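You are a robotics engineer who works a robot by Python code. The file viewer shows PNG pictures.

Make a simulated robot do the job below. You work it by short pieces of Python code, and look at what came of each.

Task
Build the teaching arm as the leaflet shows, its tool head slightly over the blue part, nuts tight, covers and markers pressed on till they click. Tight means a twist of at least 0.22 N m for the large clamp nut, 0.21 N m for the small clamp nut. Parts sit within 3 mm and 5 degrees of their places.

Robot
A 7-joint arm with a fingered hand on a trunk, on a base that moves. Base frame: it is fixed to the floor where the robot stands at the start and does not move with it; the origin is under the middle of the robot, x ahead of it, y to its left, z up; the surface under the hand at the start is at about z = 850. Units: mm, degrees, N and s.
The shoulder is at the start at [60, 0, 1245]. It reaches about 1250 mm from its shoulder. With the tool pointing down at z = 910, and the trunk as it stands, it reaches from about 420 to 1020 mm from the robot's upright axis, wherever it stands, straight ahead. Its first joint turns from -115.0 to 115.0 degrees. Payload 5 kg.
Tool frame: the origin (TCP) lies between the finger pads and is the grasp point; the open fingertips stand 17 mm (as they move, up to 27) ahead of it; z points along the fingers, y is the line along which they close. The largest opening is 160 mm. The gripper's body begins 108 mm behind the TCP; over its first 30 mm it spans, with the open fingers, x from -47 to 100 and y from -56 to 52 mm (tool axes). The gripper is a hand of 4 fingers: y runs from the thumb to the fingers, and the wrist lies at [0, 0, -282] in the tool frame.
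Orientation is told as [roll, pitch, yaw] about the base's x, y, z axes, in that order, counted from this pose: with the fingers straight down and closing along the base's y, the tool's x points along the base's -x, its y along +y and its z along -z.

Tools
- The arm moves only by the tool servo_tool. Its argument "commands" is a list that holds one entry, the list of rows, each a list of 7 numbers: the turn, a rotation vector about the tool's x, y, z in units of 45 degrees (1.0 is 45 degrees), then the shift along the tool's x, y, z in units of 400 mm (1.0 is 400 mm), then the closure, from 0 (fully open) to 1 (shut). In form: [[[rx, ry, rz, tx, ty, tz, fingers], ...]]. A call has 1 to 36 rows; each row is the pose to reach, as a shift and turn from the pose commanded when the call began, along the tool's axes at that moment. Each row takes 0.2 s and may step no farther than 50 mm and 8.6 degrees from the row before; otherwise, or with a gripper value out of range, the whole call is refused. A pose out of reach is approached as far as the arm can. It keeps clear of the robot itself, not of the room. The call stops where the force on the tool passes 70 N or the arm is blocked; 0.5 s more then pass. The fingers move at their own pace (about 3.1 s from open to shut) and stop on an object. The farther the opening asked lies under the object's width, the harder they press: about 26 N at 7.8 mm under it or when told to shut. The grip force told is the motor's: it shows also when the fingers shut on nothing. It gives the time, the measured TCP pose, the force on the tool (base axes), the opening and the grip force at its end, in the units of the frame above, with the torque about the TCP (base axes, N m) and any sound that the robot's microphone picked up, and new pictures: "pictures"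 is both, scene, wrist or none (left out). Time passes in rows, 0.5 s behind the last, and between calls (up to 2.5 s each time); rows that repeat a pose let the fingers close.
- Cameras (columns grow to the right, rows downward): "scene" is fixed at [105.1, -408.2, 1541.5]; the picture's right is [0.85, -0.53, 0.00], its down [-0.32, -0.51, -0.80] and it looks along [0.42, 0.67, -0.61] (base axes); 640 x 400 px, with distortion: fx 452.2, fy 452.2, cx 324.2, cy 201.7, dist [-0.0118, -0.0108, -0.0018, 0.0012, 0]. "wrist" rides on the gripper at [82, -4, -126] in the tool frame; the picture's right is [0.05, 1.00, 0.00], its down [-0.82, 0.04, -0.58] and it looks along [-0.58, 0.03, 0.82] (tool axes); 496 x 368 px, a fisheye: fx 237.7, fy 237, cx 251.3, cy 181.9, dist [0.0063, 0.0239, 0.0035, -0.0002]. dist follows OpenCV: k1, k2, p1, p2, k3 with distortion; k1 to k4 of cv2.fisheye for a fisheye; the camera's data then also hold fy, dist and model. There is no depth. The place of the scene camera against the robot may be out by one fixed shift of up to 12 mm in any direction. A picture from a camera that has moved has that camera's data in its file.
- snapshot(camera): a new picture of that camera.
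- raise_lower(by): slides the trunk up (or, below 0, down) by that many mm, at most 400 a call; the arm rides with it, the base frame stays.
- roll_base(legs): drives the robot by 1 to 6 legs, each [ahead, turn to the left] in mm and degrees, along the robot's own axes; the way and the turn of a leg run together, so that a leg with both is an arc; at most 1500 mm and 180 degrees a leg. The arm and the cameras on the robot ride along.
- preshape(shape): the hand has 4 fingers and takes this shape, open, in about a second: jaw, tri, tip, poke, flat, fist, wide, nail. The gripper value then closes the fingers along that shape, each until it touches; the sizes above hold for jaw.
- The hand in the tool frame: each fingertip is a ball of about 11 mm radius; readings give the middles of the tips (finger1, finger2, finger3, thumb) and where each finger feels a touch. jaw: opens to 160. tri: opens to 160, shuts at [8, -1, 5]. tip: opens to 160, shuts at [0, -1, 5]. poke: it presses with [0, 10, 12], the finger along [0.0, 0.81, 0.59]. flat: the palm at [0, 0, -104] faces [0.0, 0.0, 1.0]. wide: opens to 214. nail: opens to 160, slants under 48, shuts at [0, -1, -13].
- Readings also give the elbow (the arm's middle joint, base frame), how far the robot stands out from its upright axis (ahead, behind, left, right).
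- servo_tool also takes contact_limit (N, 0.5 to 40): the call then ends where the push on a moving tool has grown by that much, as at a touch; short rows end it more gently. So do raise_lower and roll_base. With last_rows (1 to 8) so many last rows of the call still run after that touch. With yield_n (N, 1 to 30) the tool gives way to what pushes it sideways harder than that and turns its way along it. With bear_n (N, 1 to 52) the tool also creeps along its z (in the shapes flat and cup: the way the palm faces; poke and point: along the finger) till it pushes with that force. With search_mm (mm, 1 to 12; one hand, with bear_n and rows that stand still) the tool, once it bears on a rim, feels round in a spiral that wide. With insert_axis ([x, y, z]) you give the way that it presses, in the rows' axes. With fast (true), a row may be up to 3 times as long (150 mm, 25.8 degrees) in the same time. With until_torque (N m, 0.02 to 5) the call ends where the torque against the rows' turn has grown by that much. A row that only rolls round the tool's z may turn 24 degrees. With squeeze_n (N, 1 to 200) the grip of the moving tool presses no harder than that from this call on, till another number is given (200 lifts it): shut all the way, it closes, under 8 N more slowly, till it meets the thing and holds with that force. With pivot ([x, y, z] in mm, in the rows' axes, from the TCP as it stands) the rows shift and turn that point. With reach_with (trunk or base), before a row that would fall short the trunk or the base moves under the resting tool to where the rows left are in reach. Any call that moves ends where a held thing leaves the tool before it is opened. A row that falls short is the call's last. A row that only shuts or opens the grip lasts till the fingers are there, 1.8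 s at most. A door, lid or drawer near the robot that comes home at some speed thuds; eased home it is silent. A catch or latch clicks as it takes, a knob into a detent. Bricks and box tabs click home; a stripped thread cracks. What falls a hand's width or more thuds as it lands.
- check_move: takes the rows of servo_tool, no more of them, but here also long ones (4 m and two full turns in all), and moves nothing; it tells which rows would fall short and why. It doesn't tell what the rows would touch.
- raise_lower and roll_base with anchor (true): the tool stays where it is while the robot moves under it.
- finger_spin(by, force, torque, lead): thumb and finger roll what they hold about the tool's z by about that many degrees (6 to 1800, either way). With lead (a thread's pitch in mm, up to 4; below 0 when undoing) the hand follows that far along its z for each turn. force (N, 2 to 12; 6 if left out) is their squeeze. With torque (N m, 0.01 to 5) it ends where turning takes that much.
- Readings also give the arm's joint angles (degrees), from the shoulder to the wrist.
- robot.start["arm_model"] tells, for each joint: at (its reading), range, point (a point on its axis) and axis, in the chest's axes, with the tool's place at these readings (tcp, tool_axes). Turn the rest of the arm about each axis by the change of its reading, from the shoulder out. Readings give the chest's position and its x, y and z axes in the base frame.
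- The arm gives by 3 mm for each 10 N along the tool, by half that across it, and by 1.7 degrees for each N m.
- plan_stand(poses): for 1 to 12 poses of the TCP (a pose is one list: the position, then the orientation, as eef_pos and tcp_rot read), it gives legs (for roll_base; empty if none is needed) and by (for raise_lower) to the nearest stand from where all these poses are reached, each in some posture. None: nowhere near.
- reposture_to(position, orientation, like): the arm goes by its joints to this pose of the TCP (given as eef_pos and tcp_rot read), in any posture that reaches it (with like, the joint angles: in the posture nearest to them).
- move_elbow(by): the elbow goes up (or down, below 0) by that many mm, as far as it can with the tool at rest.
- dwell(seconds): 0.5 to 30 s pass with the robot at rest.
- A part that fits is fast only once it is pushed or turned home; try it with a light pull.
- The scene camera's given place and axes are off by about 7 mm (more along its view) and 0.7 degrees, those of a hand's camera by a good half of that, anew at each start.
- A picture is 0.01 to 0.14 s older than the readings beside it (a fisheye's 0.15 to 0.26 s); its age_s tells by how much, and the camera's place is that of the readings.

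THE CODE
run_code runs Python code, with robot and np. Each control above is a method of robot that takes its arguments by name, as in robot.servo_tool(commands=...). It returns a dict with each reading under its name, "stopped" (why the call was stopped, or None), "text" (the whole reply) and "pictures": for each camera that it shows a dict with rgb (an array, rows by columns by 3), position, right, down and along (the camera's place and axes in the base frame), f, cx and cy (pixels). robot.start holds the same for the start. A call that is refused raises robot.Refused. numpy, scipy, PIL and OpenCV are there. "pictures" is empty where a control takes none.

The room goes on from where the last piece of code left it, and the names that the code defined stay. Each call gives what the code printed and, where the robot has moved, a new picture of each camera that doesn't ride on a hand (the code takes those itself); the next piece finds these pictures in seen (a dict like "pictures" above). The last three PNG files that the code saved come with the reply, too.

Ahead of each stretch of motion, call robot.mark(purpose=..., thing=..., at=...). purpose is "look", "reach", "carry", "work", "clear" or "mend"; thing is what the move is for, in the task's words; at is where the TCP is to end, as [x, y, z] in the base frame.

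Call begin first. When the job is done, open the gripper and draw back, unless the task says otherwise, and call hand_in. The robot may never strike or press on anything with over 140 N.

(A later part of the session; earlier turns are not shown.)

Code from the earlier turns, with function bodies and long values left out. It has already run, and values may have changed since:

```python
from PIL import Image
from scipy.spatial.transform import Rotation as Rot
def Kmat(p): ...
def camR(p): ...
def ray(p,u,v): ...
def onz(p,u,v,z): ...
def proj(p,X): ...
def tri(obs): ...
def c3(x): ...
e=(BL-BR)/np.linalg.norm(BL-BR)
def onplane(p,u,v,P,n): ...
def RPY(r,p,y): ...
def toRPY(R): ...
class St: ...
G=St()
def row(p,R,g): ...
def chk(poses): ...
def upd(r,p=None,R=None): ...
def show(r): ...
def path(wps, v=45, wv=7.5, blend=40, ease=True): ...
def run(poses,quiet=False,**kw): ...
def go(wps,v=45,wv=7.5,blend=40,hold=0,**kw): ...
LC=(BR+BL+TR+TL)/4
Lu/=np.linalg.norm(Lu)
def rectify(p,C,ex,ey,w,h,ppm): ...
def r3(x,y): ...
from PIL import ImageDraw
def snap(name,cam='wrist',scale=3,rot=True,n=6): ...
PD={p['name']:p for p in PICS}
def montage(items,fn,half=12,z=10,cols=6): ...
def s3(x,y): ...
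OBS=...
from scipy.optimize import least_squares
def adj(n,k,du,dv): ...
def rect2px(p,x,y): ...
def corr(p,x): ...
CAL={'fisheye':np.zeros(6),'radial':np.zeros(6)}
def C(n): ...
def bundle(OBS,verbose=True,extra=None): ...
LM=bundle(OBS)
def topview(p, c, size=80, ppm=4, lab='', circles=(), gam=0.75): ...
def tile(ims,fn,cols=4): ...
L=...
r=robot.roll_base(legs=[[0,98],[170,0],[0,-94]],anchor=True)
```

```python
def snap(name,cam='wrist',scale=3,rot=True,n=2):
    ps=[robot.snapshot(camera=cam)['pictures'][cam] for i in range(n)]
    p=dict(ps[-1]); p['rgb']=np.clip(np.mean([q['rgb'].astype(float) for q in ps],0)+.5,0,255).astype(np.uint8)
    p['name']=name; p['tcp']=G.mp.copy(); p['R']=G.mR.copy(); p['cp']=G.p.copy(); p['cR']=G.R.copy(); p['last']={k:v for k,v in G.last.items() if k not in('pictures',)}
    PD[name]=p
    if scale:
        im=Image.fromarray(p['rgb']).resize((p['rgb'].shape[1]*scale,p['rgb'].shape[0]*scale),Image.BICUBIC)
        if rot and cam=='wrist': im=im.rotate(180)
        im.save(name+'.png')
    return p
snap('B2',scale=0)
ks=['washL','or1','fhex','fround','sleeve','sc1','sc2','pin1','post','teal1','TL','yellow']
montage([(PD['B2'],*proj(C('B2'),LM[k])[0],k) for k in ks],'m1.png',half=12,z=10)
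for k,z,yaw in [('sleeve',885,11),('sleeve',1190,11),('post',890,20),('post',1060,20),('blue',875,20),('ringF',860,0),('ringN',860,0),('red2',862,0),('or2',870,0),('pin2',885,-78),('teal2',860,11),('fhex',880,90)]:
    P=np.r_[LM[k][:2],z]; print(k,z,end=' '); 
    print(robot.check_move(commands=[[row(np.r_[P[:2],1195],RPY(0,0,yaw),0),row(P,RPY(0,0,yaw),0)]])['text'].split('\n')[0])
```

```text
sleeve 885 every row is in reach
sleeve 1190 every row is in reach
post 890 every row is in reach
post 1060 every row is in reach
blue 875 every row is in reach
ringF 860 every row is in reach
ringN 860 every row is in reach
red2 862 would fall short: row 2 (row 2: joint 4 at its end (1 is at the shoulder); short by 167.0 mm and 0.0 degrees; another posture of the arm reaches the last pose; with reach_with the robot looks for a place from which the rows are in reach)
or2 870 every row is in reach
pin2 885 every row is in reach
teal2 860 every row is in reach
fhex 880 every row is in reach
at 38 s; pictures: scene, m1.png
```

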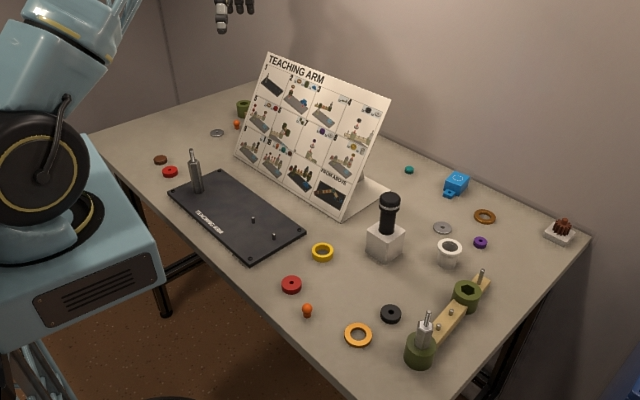

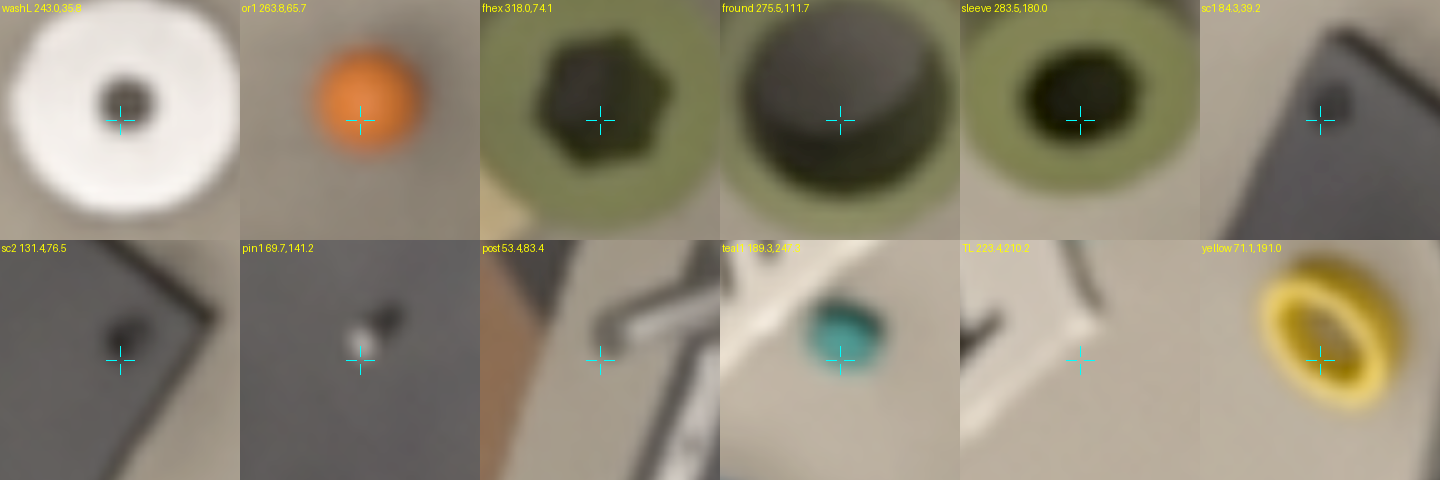

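```python
offs=[(0.7,-1.6),(0.8,-1.9),(0.3,-2),(0.6,-2),(0.1,-2.4),(1.2,-1.5),(0.5,-2),(0.1,-1.7),(1.2,-2.8),(0.3,-2),(0.6,-3.5),(0.2,-1.9)]
OBS['B2']={k:tuple(proj(C('B2'),LM[k])[0]+o) for k,o in zip(ks,offs) if k not in('fround','sleeve')}
OLD={'W0','L1','L2','B1'}; CAL['old']=np.zeros(3)
def oldfix(p,t):
    q=dict(p); Rz=Rot.from_euler('z',t[2],degrees=True).as_matrix(); c=np.array([0,170,0.])
    q['position']=Rz@(np.array(p['position'])-c)+c+[t[0],t[1],0]
    for k in('right','down','along'): q[k]=Rz@p[k]
    return q
DP={}
def C(n,own=True):
    p=PD[n] if isinstance(n,str) else n
    q=corr(p,CAL[p['model']]+(DP.get(p.get('name'),0) if own else 0))
    return oldfix(q,CAL['old']) if (p.get('name') in OLD or p['model']=='radial') else q
EQZ=[('washL','washR'),('red1','red2'),('or1','or2'),('sc1','sc2'),('sc1','sc4'),('pin1','pin2'),('ringN','ringF'),('upin1','upin2')]
def bundle(OBS,verbose=True,sp=0.5,sr=0.12):
    names=list(OBS); cnt={}
    for n in names:
        for k in OBS[n]: cnt[k]=cnt.get(k,0)+1
    keys=[k for k in cnt if cnt[k]>1]; ki={k:i for i,k in enumerate(keys)}
    X0=np.array([tri([(C(n),*OBS[n][k]) for n in names if k in OBS[n]])[0] for k in keys])
    wn=[n for n in names if PD[n]['model']=='fisheye']; nb=15+6*len(wn)
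    idx={n:[ki[k] for k in OBS[n] if k in ki] for n in names}; uv={n:np.array([OBS[n][k] for k in OBS[n] if k in ki]) for n in names}
    def f(x,det=False):
        X=x[nb:].reshape(-1,3); res=[x[:3]/3,x[3:6]/0.3,x[6:9]/8,x[9:12]/0.5,x[12:15]/[8,8,1]]; D={}
        res.append(np.array([(X[ki[a],2]-X[ki[b],2])/0.5 for a,b in EQZ if a in ki and b in ki]))
        for n in names:
            if n in wn:
                d=x[15+6*wn.index(n):][:6]; res+=[d[:3]/sp,d[3:]/sr]; q=corr(PD[n],x[:6]+d)
            else: q=corr(PD[n],x[6:12])
            if n in OLD or n not in wn: q=oldfix(q,x[12:15])
            if not idx[n]: continue
            r_=proj(q,X[idx[n]])-uv[n]; res.append(r_.ravel()/0.3); D[n]=dict(zip([keys[i] for i in idx[n]],r_))
        return D if det else np.concatenate(res)
    o=least_squares(f,np.r_[CAL['fisheye'],CAL['radial'],CAL['old'],np.concatenate([DP.get(n,np.zeros(6)) for n in wn]),X0.ravel()],loss='soft_l1',f_scale=2)
    x=o.x; CAL['fisheye']=x[:6].copy(); CAL['radial']=x[6:12].copy(); CAL['old']=x[12:15].copy()
    for i,n in enumerate(wn): DP[n]=x[15+6*i:][:6].copy()
    sd=np.sqrt(np.diag(np.linalg.inv(o.jac.T@o.jac)))
    print('wrist',x[:6],sd[:6]);print('scene',x[6:12],sd[6:12]);print('old',x[12:15],sd[12:15])
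    X=x[nb:].reshape(-1,3); D=f(x,True)
    for k,xx,s_ in zip(keys,X,sd[nb:].reshape(-1,3)):
        if verbose is True or (verbose and k in verbose): print(k,xx,s_,{n:round(float(np.linalg.norm(D[n][k])),1) for n in D if k in D[n]})
    return dict(zip(keys,X))
LM.update(bundle(OBS))
print(DP)
LM['sleeve']=onz(C('B1'),*r3(631,570),896); LM['fround']=onz(C('B1'),*r3(657,777),LM['fhex'][2]); LM['teal2']=onz(C('B1'),*r3(815,521),LM['teal1'][2])
LM['brown']=onz(C('S1'),*s3(481,475),865)
print(LM['sleeve'],LM['fround'],LM['teal2'],LM['brown'])
AM=robot.start['arm_model']
def FK(r):
    q=np.array(r['joint angles']); Rr=np.eye(3); t=np.zeros(3); pts=[]
    for i in range(7):
        a=np.array(AM['axis'][i]); a/=np.linalg.norm(a); pt=np.array(AM['point'][i]); pts.append(Rr@pt+t)
        Ri=Rot.from_rotvec(a*np.radians(q[i]-AM['at'][i])).as_matrix()
        t=Rr@(pt-Ri@pt)+t; Rr=Rr@Ri
    A=np.array(r['chest axes']).T; c=np.array(r['chest position'])
    return [A@x+c for x in pts],A@(Rr@np.array(AM['tcp'])+t)+c,A@Rr@np.array(AM['tool_axes']).T
pts,tcp,Rk=FK(G.last); print(np.array(pts),tcp,toRPY(Rk))
```

```text
wrist [-0.87 -1.96 -0.55 -0.02  0.03 -0.15] [1.87 1.98 1.79 0.17 0.13 0.12]
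scene [ 6.83  6.86  0.39 -0.01  0.18 -0.76] [3.54 3.51 3.86 0.15 0.13 0.14]
old [-2.57  2.31 -0.05] [1.91 1.65 0.15]
teal1 [856.86 338.91 863.51] [2.1  2.32 2.6 ] {'S1': 0.3, 'W0': 0.3, 'B1': 0.3, 'B2': 0.4}
washR [767.14 114.22 857.94] [2.82 2.23 2.35] {'S1': 0.2, 'W0': 0.3, 'L1': 0.1}
purple [799.92  30.8  864.91] [3.02 2.4  2.49] {'S1': 0.1, 'W0': 0.2, 'L1': 0.1}
ringF [881.64  91.55 859.23] [2.99 2.41 2.57] {'S1': 0.3, 'W0': 0.2, 'L1': 0.3}
white [695.83  28.75 900.64] [3.03 2.28 2.4 ] {'S1': 0.1, 'W0': 0.1}
tool [603.57 125.83 998.06] [2.72 2.03 2.3 ] {'S1': 0.2, 'W0': 0.1}
blue [910.97 215.01 887.6 ] [3.1  2.51 3.17] {'S1': 0.4, 'W0': 0.3}
bluehole [872.74 201.91 864.4 ] [2.91 2.42 3.07] {'S1': 0.1, 'W0': 0.1}
hexU [644.44 -72.47 895.09] [3.36 2.49 2.33] {'S1': 0.1, 'W0': 0.1}
upin1 [588.99 -88.11 886.62] [3.46 2.52 2.31] {'S1': 0.1, 'W0': 0.1}
upin2 [ 546.31 -100.73  886.54] [3.53 2.55 2.31] {'S1': 0.3, 'W0': 0.3}
tail [698.58 -57.81 904.04] [3.28 2.47 2.34] {'S1': 0.2, 'W0': 0.2}
epost [ 491.65 -115.07  975.28] [3.45 2.88 2.65] {'S1': 0.1, 'B1': 0.1}
washL [486.67 807.03 857.97] [1.87 2.28 2.37] {'S1': 0.2, 'B1': 0.2, 'L2': 0.1, 'B2': 0.2}
red1 [297.93 660.96 866.91] [2.34 2.38 2.41] {'S1': 0.1, 'B1': 0.1}
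red2 [382.78 138.42 866.88] [2.97 2.63 2.42] {'S1': 0.1, 'B1': 0.1}
yellow [483.71 184.53 869.43] [2.68 2.53 2.46] {'S1': 0.2, 'B1': 0.2, 'B2': 0.1}
ringN [428.76 -25.08 859.4 ] [3.25 2.8  2.58] {'S1': 0.1, 'B1': 0.2}
nut [506.71 -20.18 864.12] [3.2  2.73 2.71] {'S1': 0.0, 'B1': 0.0}
or1 [553.56 807.05 872.92] [1.79 2.22 2.51] {'S1': 0.2, 'B1': 0.2, 'B2': 0.1}
or2 [374.06  61.75 872.94] [3.14 2.8  2.51] {'S1': 0.1, 'B1': 0.2}
post [332.15 529.14 985.96] [2.31 2.28 2.24] {'S1': 0.0, 'B1': 0.3, 'B2': 0.3}
pin1 [398.07 347.26 879.6 ] [2.48 2.41 2.35] {'S1': 0.2, 'B1': 0.1, 'B2': 0.3}
pin2 [412.65 273.35 879.2 ] [2.63 2.49 2.37] {'S1': 0.2, 'B1': 0.3}
sc1 [276.51 561.93 866.75] [2.46 2.37 2.36] {'S1': 0.6, 'B1': 0.1, 'B2': 0.4}
sc2 [409.87 588.57 866.88] [2.14 2.2  2.36] {'S1': 0.1, 'B1': 0.1, 'B2': 0.1}
sc4 [341.06 242.4  866.8 ] [2.8  2.59 2.38] {'S1': 0.0, 'B1': 0.0}
TL [ 623.9   693.06 1119.3 ] [1.7  1.9  2.13] {'S1': 0.1, 'B1': 0.2, 'B2': 0.1}
fhex [613.66 881.36 895.21] [1.77 2.38 2.81] {'S1': 0.2, 'B1': 0.2, 'B2': 0.2}
g21 [ 613.75  475.42 1015.06] [2.33 1.88 2.23] {'L1': 0.1, 'L2': 0.1}
g22 [570.6  464.99 939.54] [2.27 1.86 2.4 ] {'L1': 0.1, 'L2': 0.1}
g31 [ 635.33  376.67 1016.04] [2.68 1.94 2.28] {'L1': 0.0, 'L2': 0.0}
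g32 [593.04 366.32 940.29] [2.55 1.93 2.51] {'L1': 0.1, 'L2': 0.1}
g12 [547.45 564.03 938.99] [2.15 1.94 2.46] {'L1': 0.0, 'L2': 0.0}
g02 [523.68 660.54 939.65] [2.15 2.35 2.66] {'L1': 0.0, 'L2': 0.0}
g01 [ 566.62  670.8  1014.9 ] [2.3  2.43 2.32] {'L1': 0.1, 'L2': 0.1}
{'W0': array([ 0.02, -0.09, -0.05,  0.05,  0.03,  0.06]), 'B1': array([ 0.03, -0.44,  0.53,  0.05,  0.02,  0.01]), 'L1': array([ 0.05,  0.07, -0.07, -0.05,  0.05, -0.04]), 'L2': array([-0.12, -0.03,  0.19,  0.  , -0.06, -0.02]), 'B2': array([-0.  ,  0.44, -0.65, -0.06, -0.03, -0.03])}
[775.99 711.66 896.  ] [634.29 778.01 895.21] [752.95 556.09 863.51] [293.45 734.81 865.  ]
[[  36.12  175.63 1146.09]
 [  36.11  175.67 1246.09]
 [ 135.66  219.93 1348.76]
 [ 374.68  359.81 1566.28]
 [ 452.1   492.5  1561.62]
 [ 563.05  773.03 1477.13]
 [ 563.28  772.88 1407.13]] [ 564.06  772.46 1195.43] [  0.03  -0.21 -37.42]
at 38 s; pictures: none, as the robot has not moved
```

```python
def gw(w): return float(np.clip(1-w/160,0,1))
def V(xy,z): return np.array([xy[0],xy[1],z],float)
def mark(purpose,thing,at): robot.mark(purpose=purpose,thing=thing,at=[round(float(a),1) for a in at])
def leafclear(r=None):
    pts,tcp,Rk=FK(r or G.last); A=np.array([624,693,1120.]); B=A+np.array([0.216,-0.976,0])*420
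    E=np.array([A+(B-A)*t for t in np.linspace(0,1,60)]); out=[]
    for a,b in ((pts[3],pts[5]),(pts[5],tcp)):
        F=np.array([a+(b-a)*t for t in np.linspace(0,1,60)]); out.append(round(float(np.linalg.norm(E[:,None]-F[None],axis=2).min())))
    return out
Rs=RPY(0,0,-30); P=LM['sleeve']
mark('reach','green sleeve',V(P,882))
r=go([([735,755,1195],RPY(0,0,-34),gw(110)),(V(P,1120),Rs,gw(90)),(V(P,955),Rs,gw(90))],blend=60)
print(leafclear(),r['elbow'],FK(r)[1])
snap('sl1')
tile([topview(C('sl1'),P,size=100,ppm=6)],'t1.png')
```

```text
t 41.2 pos [775.6, 711.1, 955.1] rot [-0.3, 0.1, -30.2] F [-0.2, -0.4, 1.0] T [-0.02, 0.0, -0.06] w 90.6 gf 0.0 stop None
    fingertips: [[29.9, 55.3, 6.0], [0.3, 54.3, 5.4], [-29.9, 54.0, 5.7], [0.6, -57.6, 4.5]]
    joint angles: [-17.4, 72.8, 39.0, 47.0, -39.7, 70.3, -8.5]
    joints allow a turn about the tool's z of: [200.0, -170.0]
[161, 153] [476.5, 382.4, 1363.7] [775.85 710.45 955.68]
at 41 s; pictures: scene, sl1.png, t1.png
```

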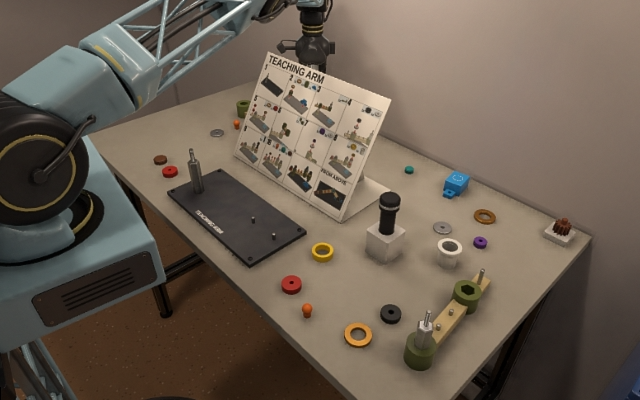

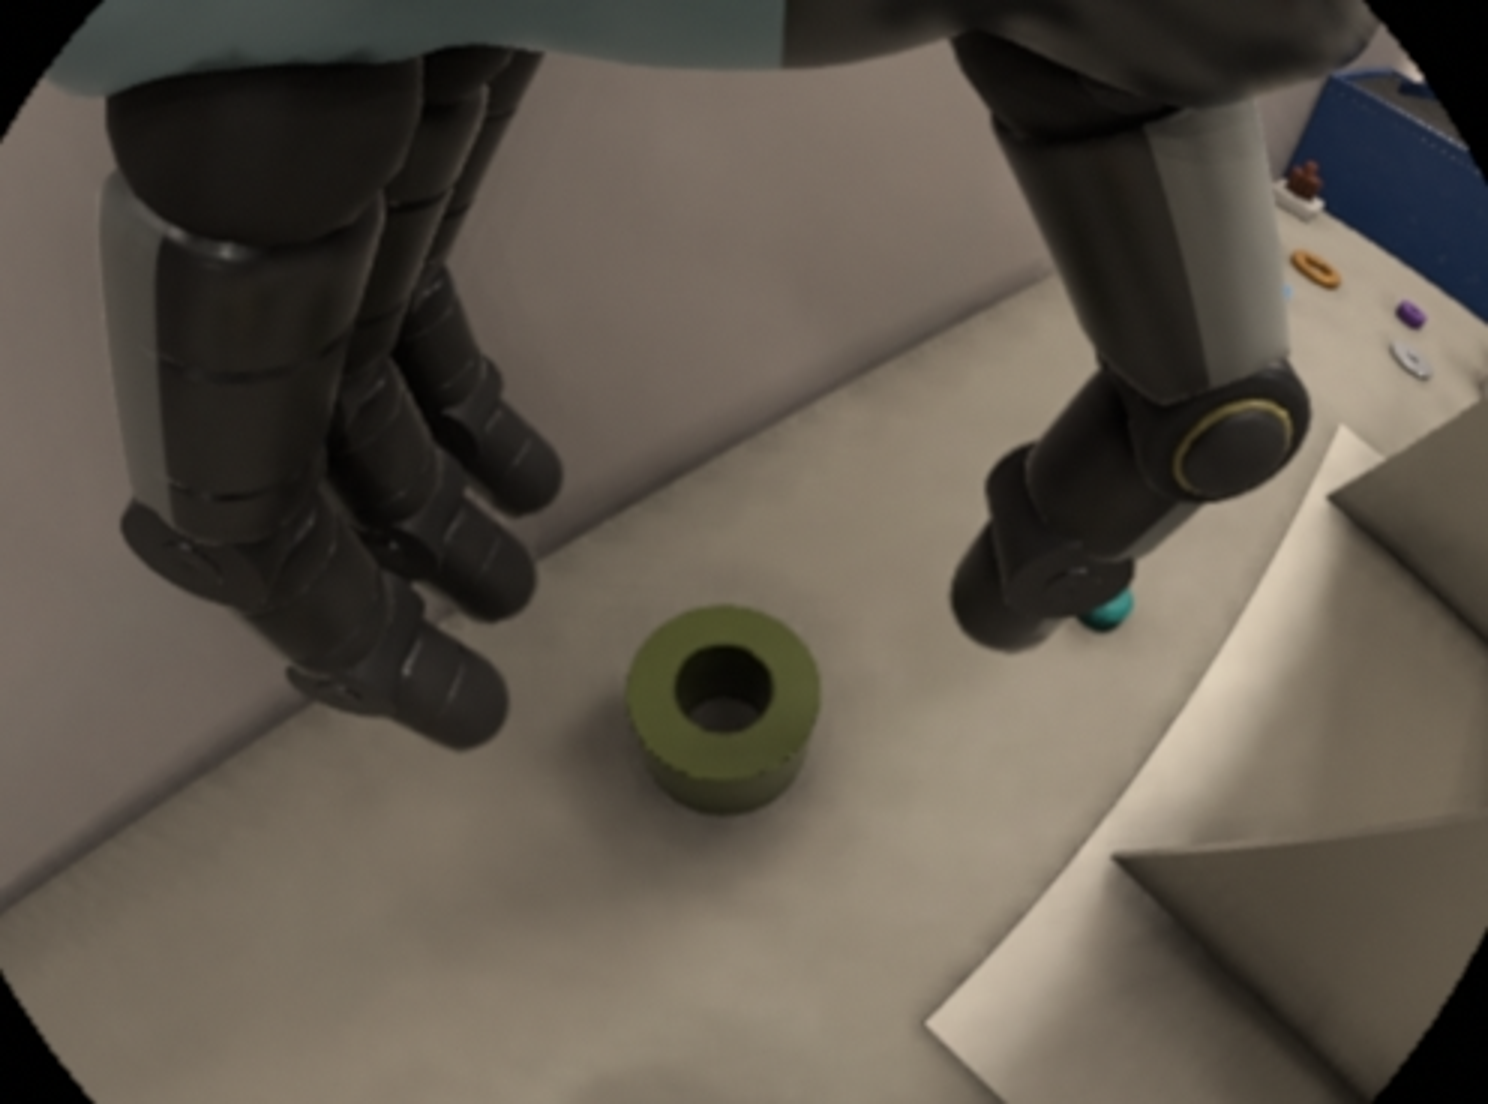

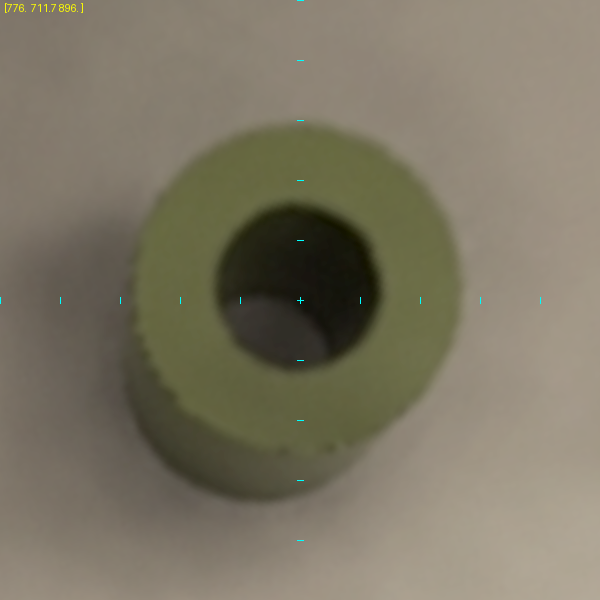

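```python
from scipy.ndimage import map_coordinates, gaussian_filter1d
def sample(p,X):
    uv=proj(p,X.reshape(-1,3)); im=p['rgb'].astype(float)
    return np.stack([map_coordinates(im[...,c],[uv[:,1],uv[:,0]],order=3,mode='nearest') for c in range(3)],-1).reshape(X.shape[:-1]+(3,))
def fitc(p,c,r,win=3,arc=(0,360),fixr=False,it=3,ax=None,n=72):
    # circle on a level plane (or plane of axes ax); arc in degrees about ax[0]
    c=np.array(c,float); ex,ey=(np.array([1.,0,0]),np.array([0,1.,0])) if ax is None else ax
    arcs=arc if isinstance(arc,list) else [arc]
    an=np.concatenate([np.radians(np.arange(a,b,360/n)) for a,b in arcs]); U=np.cos(an)[:,None]*ex+np.sin(an)[:,None]*ey
    for k in range(it):
        w_=win if k==0 else min(win,1.8); rr=r+np.arange(-w_-0.6,w_+0.61,0.1)
        I=sample(p,c+U[:,None,:]*rr[None,:,None]); g=np.linalg.norm(gaussian_filter1d(I,2,axis=1,order=1,mode='nearest'),axis=2)[:,6:-6]; rr=rr[6:-6]
        j=g.argmax(1); gm=g.max(1); wt=np.minimum(gm/np.median(gm),1.3); pts=np.c_[np.cos(an),np.sin(an)]*rr[j][:,None]
        f=lambda x:(np.linalg.norm(pts-x[:2],axis=1)-(r if fixr else x[2]))*wt
        o=least_squares(f,[0,0,r],loss='cauchy',f_scale=0.25); c=c+o.x[0]*ex+o.x[1]*ey
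        if not fixr: r=o.x[2]
    return c,round(float(r),2),round(float(np.median(np.abs(o.fun))),2)
q=C('sl1'); print(fitc(q,P+[2,0,0],13.7),fitc(q,P+[2,0,0],27.5))
cs=fitc(q,P+[2,0,0],13.7)[0]
OBS['sl1']={'sleeve':tuple(proj(q,cs)[0])}
for n in('B1','B2'):
    c_=fitc(C(n),cs,13.7); print(n,c_,fitc(C(n),cs,27.5,arc=(-110,70))); OBS[n]['sleeve']=tuple(proj(C(n),c_[0])[0])
print(tri([(C(n),*OBS[n]['sleeve']) for n in('B1','B2','sl1')]))
for z in(850,854,858): print(z,fitc(q,V(cs,z),27.5,arc=(100,200),fixr=True))
def overlay(n,fn,box=(100,100,400,260),z=5,extra=()):
    p=PD[n]; q=C(n); im=Image.fromarray((255*(p['rgb']/255.)**0.6).astype(np.uint8)).crop(box).resize(((box[2]-box[0])*z,(box[3]-box[1])*z),Image.BICUBIC); d=ImageDraw.Draw(im)
    def dot(X,col):
        for u,v in proj(q,X): x,y=(u-box[0]+.5)*z,(v-box[1]+.5)*z; d.ellipse([x-1,y-1,x+1,y+1],fill=col)
    for t in p['last']['fingertips']:
        X=p['tcp']+p['R']@np.array(t); a=X-q['position']; a/=np.linalg.norm(a); u=np.cross(a,[0,0,1.]);u/=np.linalg.norm(u); v=np.cross(a,u); an=np.radians(np.arange(0,360,10))
        dot(X+11*(np.cos(an)[:,None]*u+np.sin(an)[:,None]*v),(0,255,255))
    for c,r_ in extra:
        an=np.radians(np.arange(0,360,8)); dot(np.array(c)+r_*np.c_[np.cos(an),np.sin(an),0*an],(255,0,255))
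    im.rotate(180).save(fn)
overlay('sl1','o1.png')
```

```text
(array([778.07, 712.01, 896.  ]), 13.85, 0.1) (array([777.96, 712.06, 896.  ]), 27.43, 0.21)
B1 (array([775.93, 712.51, 896.  ]), 13.23, 0.2) (array([775.73, 712.64, 896.  ]), 27.47, 0.18)
B2 (array([774.63, 712.35, 896.  ]), 12.96, 0.18) (array([774.55, 712.29, 896.  ]), 27.3, 0.2)
(array([782.8 , 709.63, 884.56]), [0.5306230854549862, 0.5530850614981485, 0.06582351284050376])
850 (array([779.73, 711.24, 850.  ]), 27.5, 0.09)
854 (array([778.84, 711.66, 854.  ]), 27.5, 0.05)
858 (array([777.98, 712.12, 858.  ]), 27.5, 0.04)
at 41 s; pictures: o1.png
```

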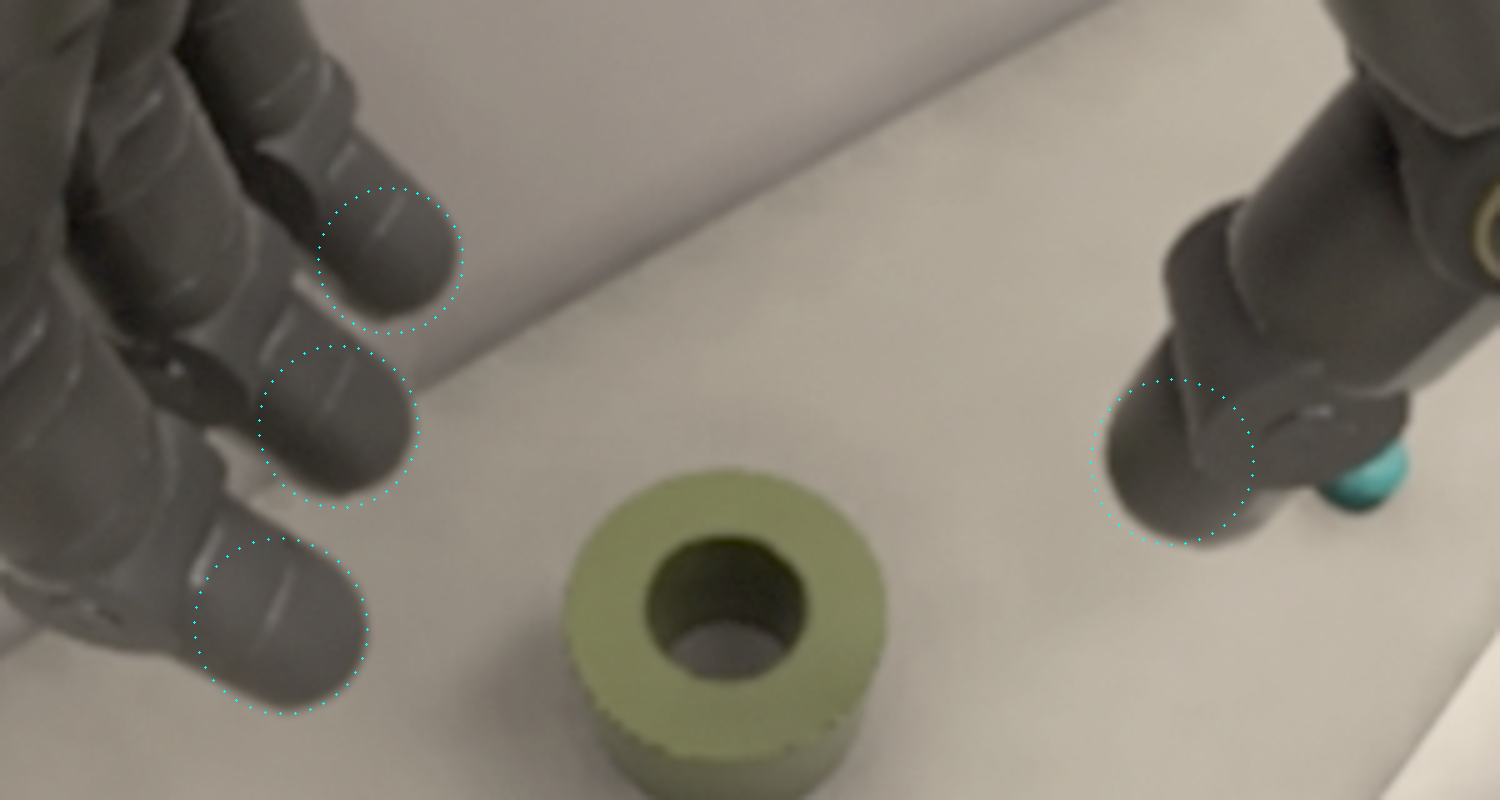

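```python
P=np.array([779,711.5,884.])
mark('reach','green sleeve',P)
ps=path([(V(P,915),Rs,gw(80)),(P,Rs,gw(76))],v=30)+[(P,Rs,gw(66)),(P,Rs,gw(30))]
r=run(ps,squeeze_n=15)
print(leafclear())
snap('sl2')
```

```text
t 44.5 pos [779.6, 710.5, 884.1] rot [-0.3, 0.1, -30.2] F [0.0, 0.7, -0.1] T [0.03, 0.0, 0.0] w 41.8 gf 15.1 stop None
    mean force: [-0.28, -0.15, 0.31]
    fingertips: [[29.6, 26.0, 5.4], [-0.2, 38.0, 6.7], [-29.6, 26.0, 5.6], [-0.1, -31.6, 3.0]]
    touch: [-, [0.4, 30.2, 7.3], -, [-0.6, -22.5, 4.6]]
    joint angles: [-18.1, 78.2, 38.4, 44.5, -41.3, 67.2, -8.9]
    joints allow a turn about the tool's z of: [200.0, -170.0]
[103, 156]
at 44 s; pictures: scene, sl2.png
```

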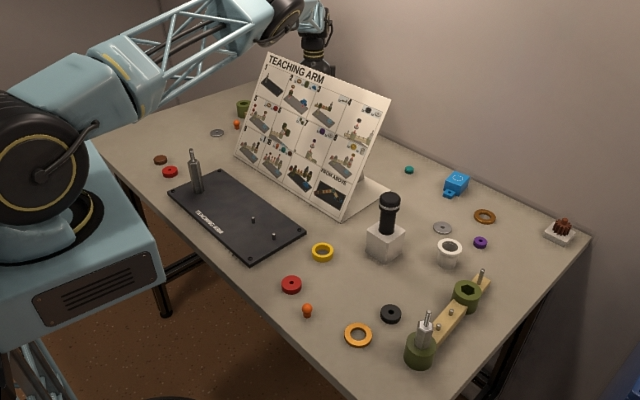

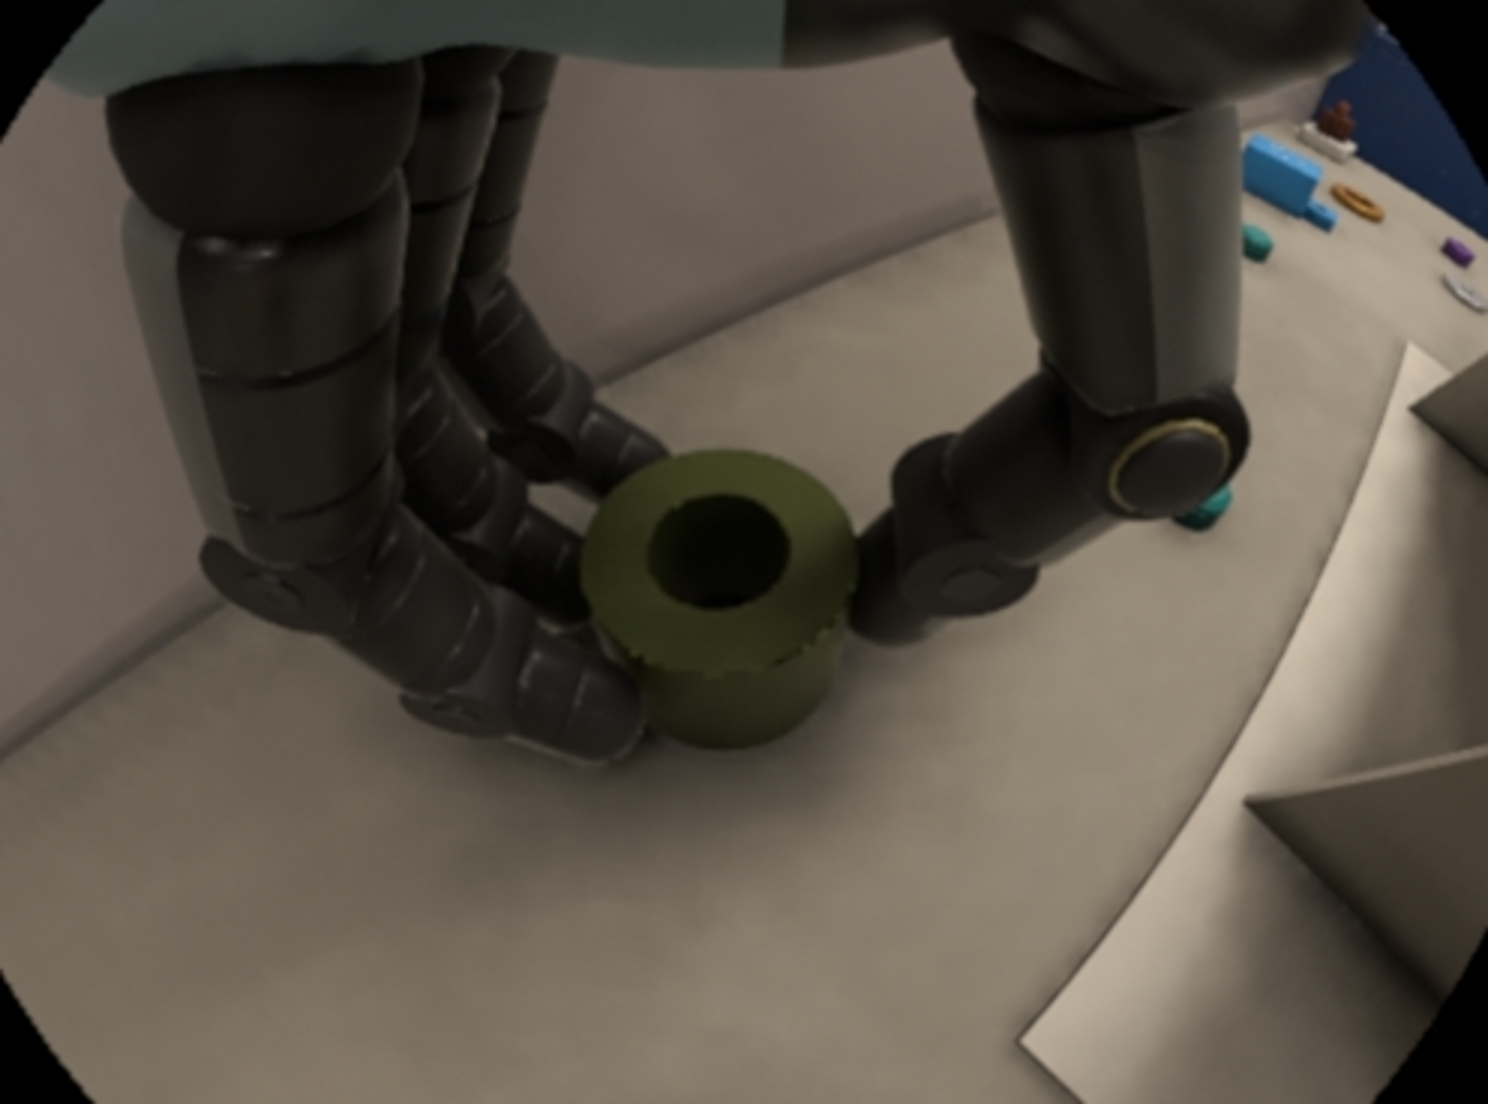

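```python
def intool(n,X): p=PD[n]; return p['R'].T@(np.array(X)-p['tcp'])
for z in (888,892,896):
    a=fitc(C('sl1'),onz(C('sl1'),*r3(724,689),z),13.8); a2=fitc(C('sl1'),a[0],27.5)
    b=fitc(C('sl2'),onz(C('sl2'),*r3(720,551),z),13.8); b2=fitc(C('sl2'),b[0],27.5)
    print(z,a,a2,b,b2,intool('sl2',b[0]))
for z in(850,854,858): print(z,fitc(C('sl2'),V(b[0],z),27.5,arc=(110,190),fixr=True))
overlay('sl2','o1.png')
```

```text
888 (array([781.37, 710.39, 888.  ]), 14.45, 0.1) (array([781.27, 710.45, 888.  ]), 28.62, 0.21) (array([784.04, 710.97, 888.  ]), 14.99, 0.2) (array([783.7 , 710.81, 888.  ]), 29.54, 0.24) [-3.6   2.62 -3.92]
892 (array([779.73, 711.2 , 892.  ]), 14.14, 0.1) (array([779.63, 711.26, 892.  ]), 28.02, 0.2) (array([781.43, 712.21, 892.  ]), 14.48, 0.19) (array([781.1 , 712.07, 892.  ]), 28.57, 0.21) [-0.71  2.36 -7.91]
896 (array([778.07, 712.01, 896.  ]), 13.84, 0.09) (array([777.99, 712.06, 896.  ]), 27.41, 0.19) (array([778.82, 713.48, 896.  ]), 14.01, 0.19) (array([778.49, 713.34, 896.  ]), 27.59, 0.2) [  2.19   2.11 -11.91]
850 (array([780.3 , 711.54, 850.  ]), 27.5, 0.07)
854 (array([779.06, 712.17, 854.  ]), 27.5, 0.07)
858 (array([777.84, 712.89, 858.  ]), 27.5, 0.11)
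at 44 s; pictures: o1.png
```

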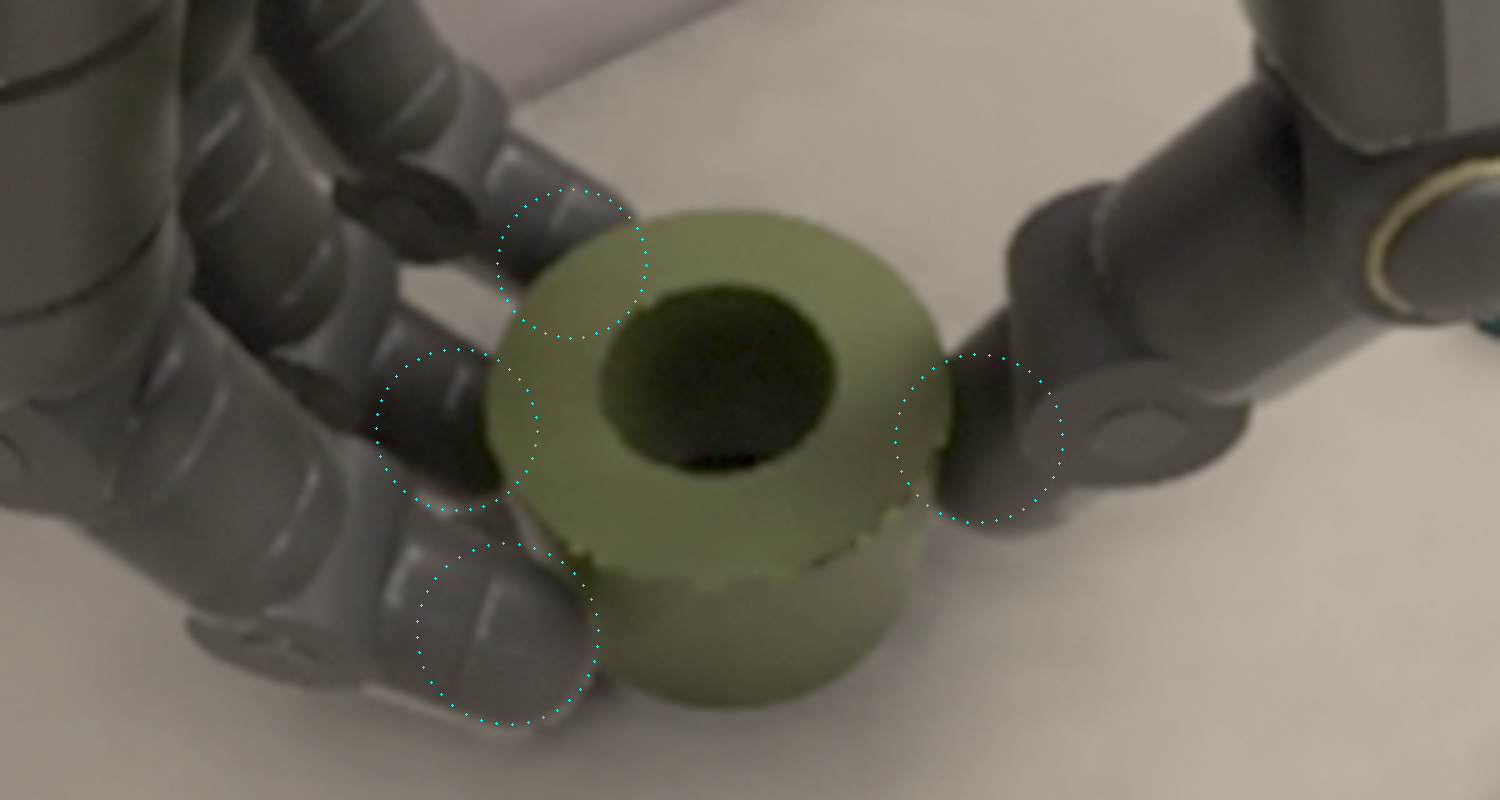

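```python
from scipy.spatial import cKDTree
def boxpts(lo,hi,st=12):
    ax=[np.linspace(a,b,max(2,int((b-a)/st)+1)) for a,b in zip(lo,hi)]; X=np.stack(np.meshgrid(*ax,indexing='ij'),-1).reshape(-1,3)
    return X[((X==np.array(lo))|(X==np.array(hi))).any(1)]
def cyl(c,r,z0,z1,st=6):
    an=np.linspace(0,2*np.pi,max(6,int(2*np.pi*r/st)),endpoint=False); zs=np.linspace(z0,z1,max(2,int(abs(z1-z0)/st)+1))
    return np.array([[c[0]+r*np.cos(a),c[1]+r*np.sin(a),z] for a in an for z in zs]+[[c[0],c[1],z1]])
eu=np.array([0.216,-0.976,0]); ev=np.array([0.976,0.216,0]); TLc=np.array([624,693,1120.])
OBST={'leaflet':np.array([TLc+eu*a+(-ev*0.5-np.array([0,0,0.866]))*b for a in np.linspace(0,420,50) for b in np.linspace(0,303,36)]),
 'post':cyl(LM['post'],12,866,986),'tool':np.r_[cyl(LM['tool'],20,900,998),cyl(LM['tool'],42,856,925)],'epost':np.r_[cyl(LM['epost'],12,890,977),cyl(LM['epost'],26,856,897)],'white':cyl(LM['white'],25,856,902)}
def handpts(shape='jaw',w=160):
    yo=max(w/2+24,60)
    P_=[boxpts([-50,-56,-167],[50,56,-104]),boxpts([50,-28,-150],[100,22,-102]),cyl((0,0),52,-167,-330,14),
        boxpts([-16,-max(yo,88),-104],[16,-w/2,-20]),boxpts([-14,-w/2-38,-20],[14,-w/2,15]),boxpts([-43,w/2,-104],[43,max(yo,88),-20]),boxpts([-42,w/2,-20],[42,w/2+40,17])]
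    if shape in('tip','nail','tri'): P_.append(boxpts([-43,60,-104],[43,135,-20]))
    return np.concatenate(P_)
def clear(ps,shape='jaw',held=None,skip=()):
    out={}
    for k,O in OBST.items():
        if k in skip: continue
        T=cKDTree(O); m=1e9
        for p,R,g in ps:
            H=handpts(shape,160*(1-g))
            if held is not None: H=np.r_[H,held]
            m=min(m,T.query(p+H@R.T)[0].min())
        if m<120: out[k]=round(m)
    return out
def dirv(a): return np.array([np.cos(np.radians(a)),np.sin(np.radians(a)),0])
g=G.g; post=LM['post']; Rp=RPY(0,0,20); A=V(post,1045)+dirv(20)*62
wps=[(V(G.p,1200),Rs,g),([590,640,1200],RPY(0,0,0),g),([470,578,1130],Rp,g),(A,Rp,g)]
ps=path(wps,blend=70); print(len(ps),clear(ps,held=cyl((3,2),27,-14,26)))
mark('carry','green sleeve',V(post,897))
r=run(ps)
snap('p1')
```

```text
19 {'leaflet': 50, 'post': 39}
t 48.8 pos [389.3, 548.0, 1045.9] rot [-0.4, -0.1, 19.8] F [0.3, 0.3, -1.1] T [-0.01, 0.03, -0.01] w 38.9 gf 15.4 stop None
    fingertips: [[30.0, 23.6, 5.2], [-0.1, 36.9, 7.1], [-28.7, 25.0, 4.7], [0.2, -32.4, 4.2]]
    touch: [[23.3, 15.6, 4.6], [0.5, 29.4, 7.3], [-23.7, 17.7, 5.3], [-0.4, -22.8, 3.4]]
    joint angles: [4.1, 34.9, 56.6, 124.8, -44.3, 43.6, -22.9]
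    joints allow a turn about the tool's z of: [290.0, -170.0]
at 49 s; pictures: scene, p1.png
```

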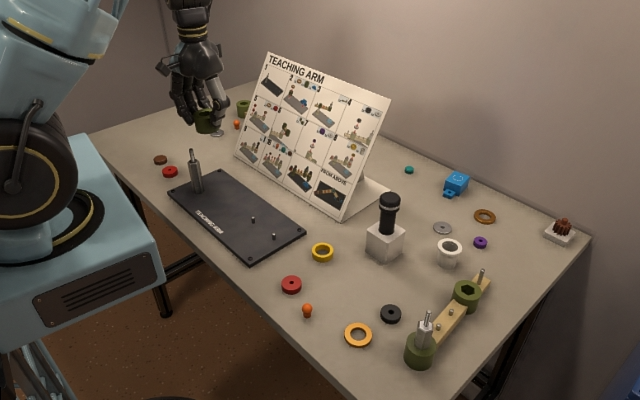

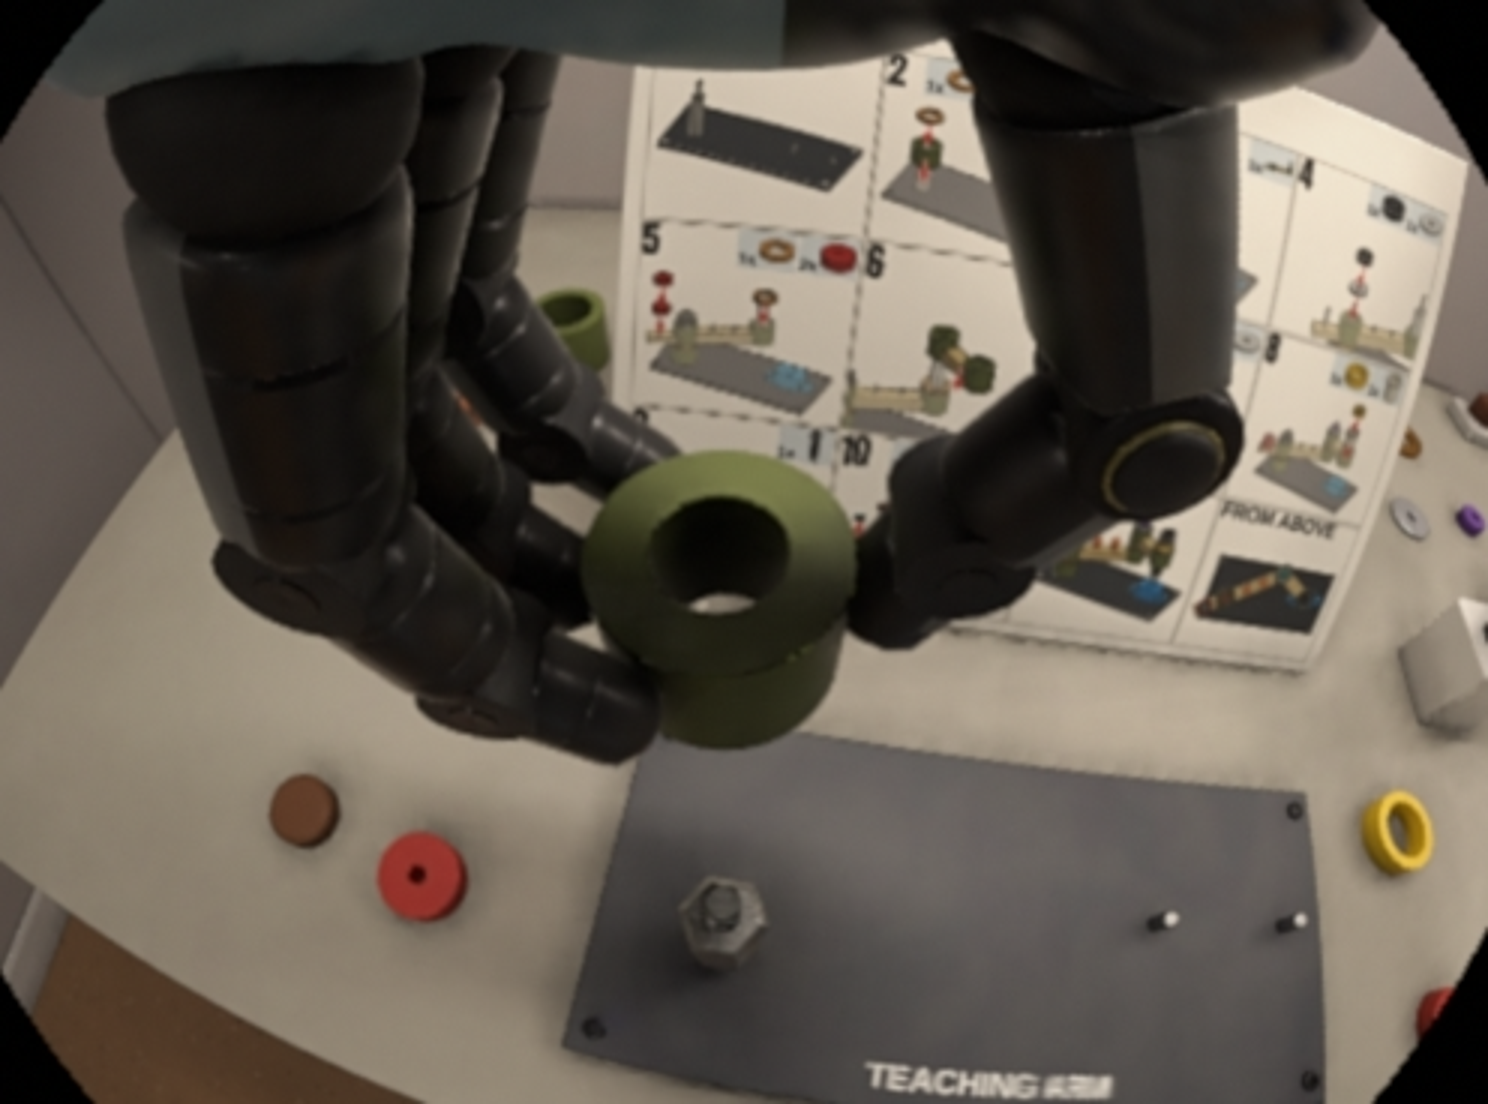

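```python
def guess(n,ks,fn='m1.png',half=12,z=10):
    uv={k:tuple(proj(C(n),LM[k])[0]) if not isinstance(ks,dict) or ks[k] is None else ks[k] for k in ks}
    return [(PD[n],*uv[k],n+k) for k in ks],uv
OBS['p1']={'red1':r3(417,875),'brown':r3(301,810),'sc1':r3(594,1027),'sc3':r3(1295,811),'sc4':r3(1310,1081),'pin1':r3(1170,919),'pin2':r3(1299,920),'yellow':r3(1403,830),'washR':r3(1411,517),'purple':r3(1473,517),'post':r3(721,900),'g11':r3(866,239),'g01':r3(640,219),'fround':r3(570,305)}
OBS['sl1'].update({'washR':r3(1412,358),'purple':r3(1413,310),'ringF':r3(1317,267)})
OBS['sl2']={'washR':r3(1466,292),'purple':r3(1461,246),'ringF':r3(1359,200),'bluehole':r3(1322,209)}
OBS['S1']['brown']=s3(481,475); OBS['L2']['g11']=rect2px(PD['L2'],524,486)
for n in('B1','B2'): OBS[n]['fround']=tuple(proj(C(n),fitc(C(n),LM['fround'],19.5)[0])[0])
montage([(PD[n],*uv,n+k) for n in('p1','sl1','sl2') for k,uv in OBS[n].items()]+[(PD['S1'],*OBS['S1']['brown'],'brown')],'m1.png')
tile([topview(C('p1'),V(post,z),size=50,ppm=12,lab='post') for z in(986,955)],'t1.png')
```

```text
at 49 s; pictures: m1.png, t1.png
```

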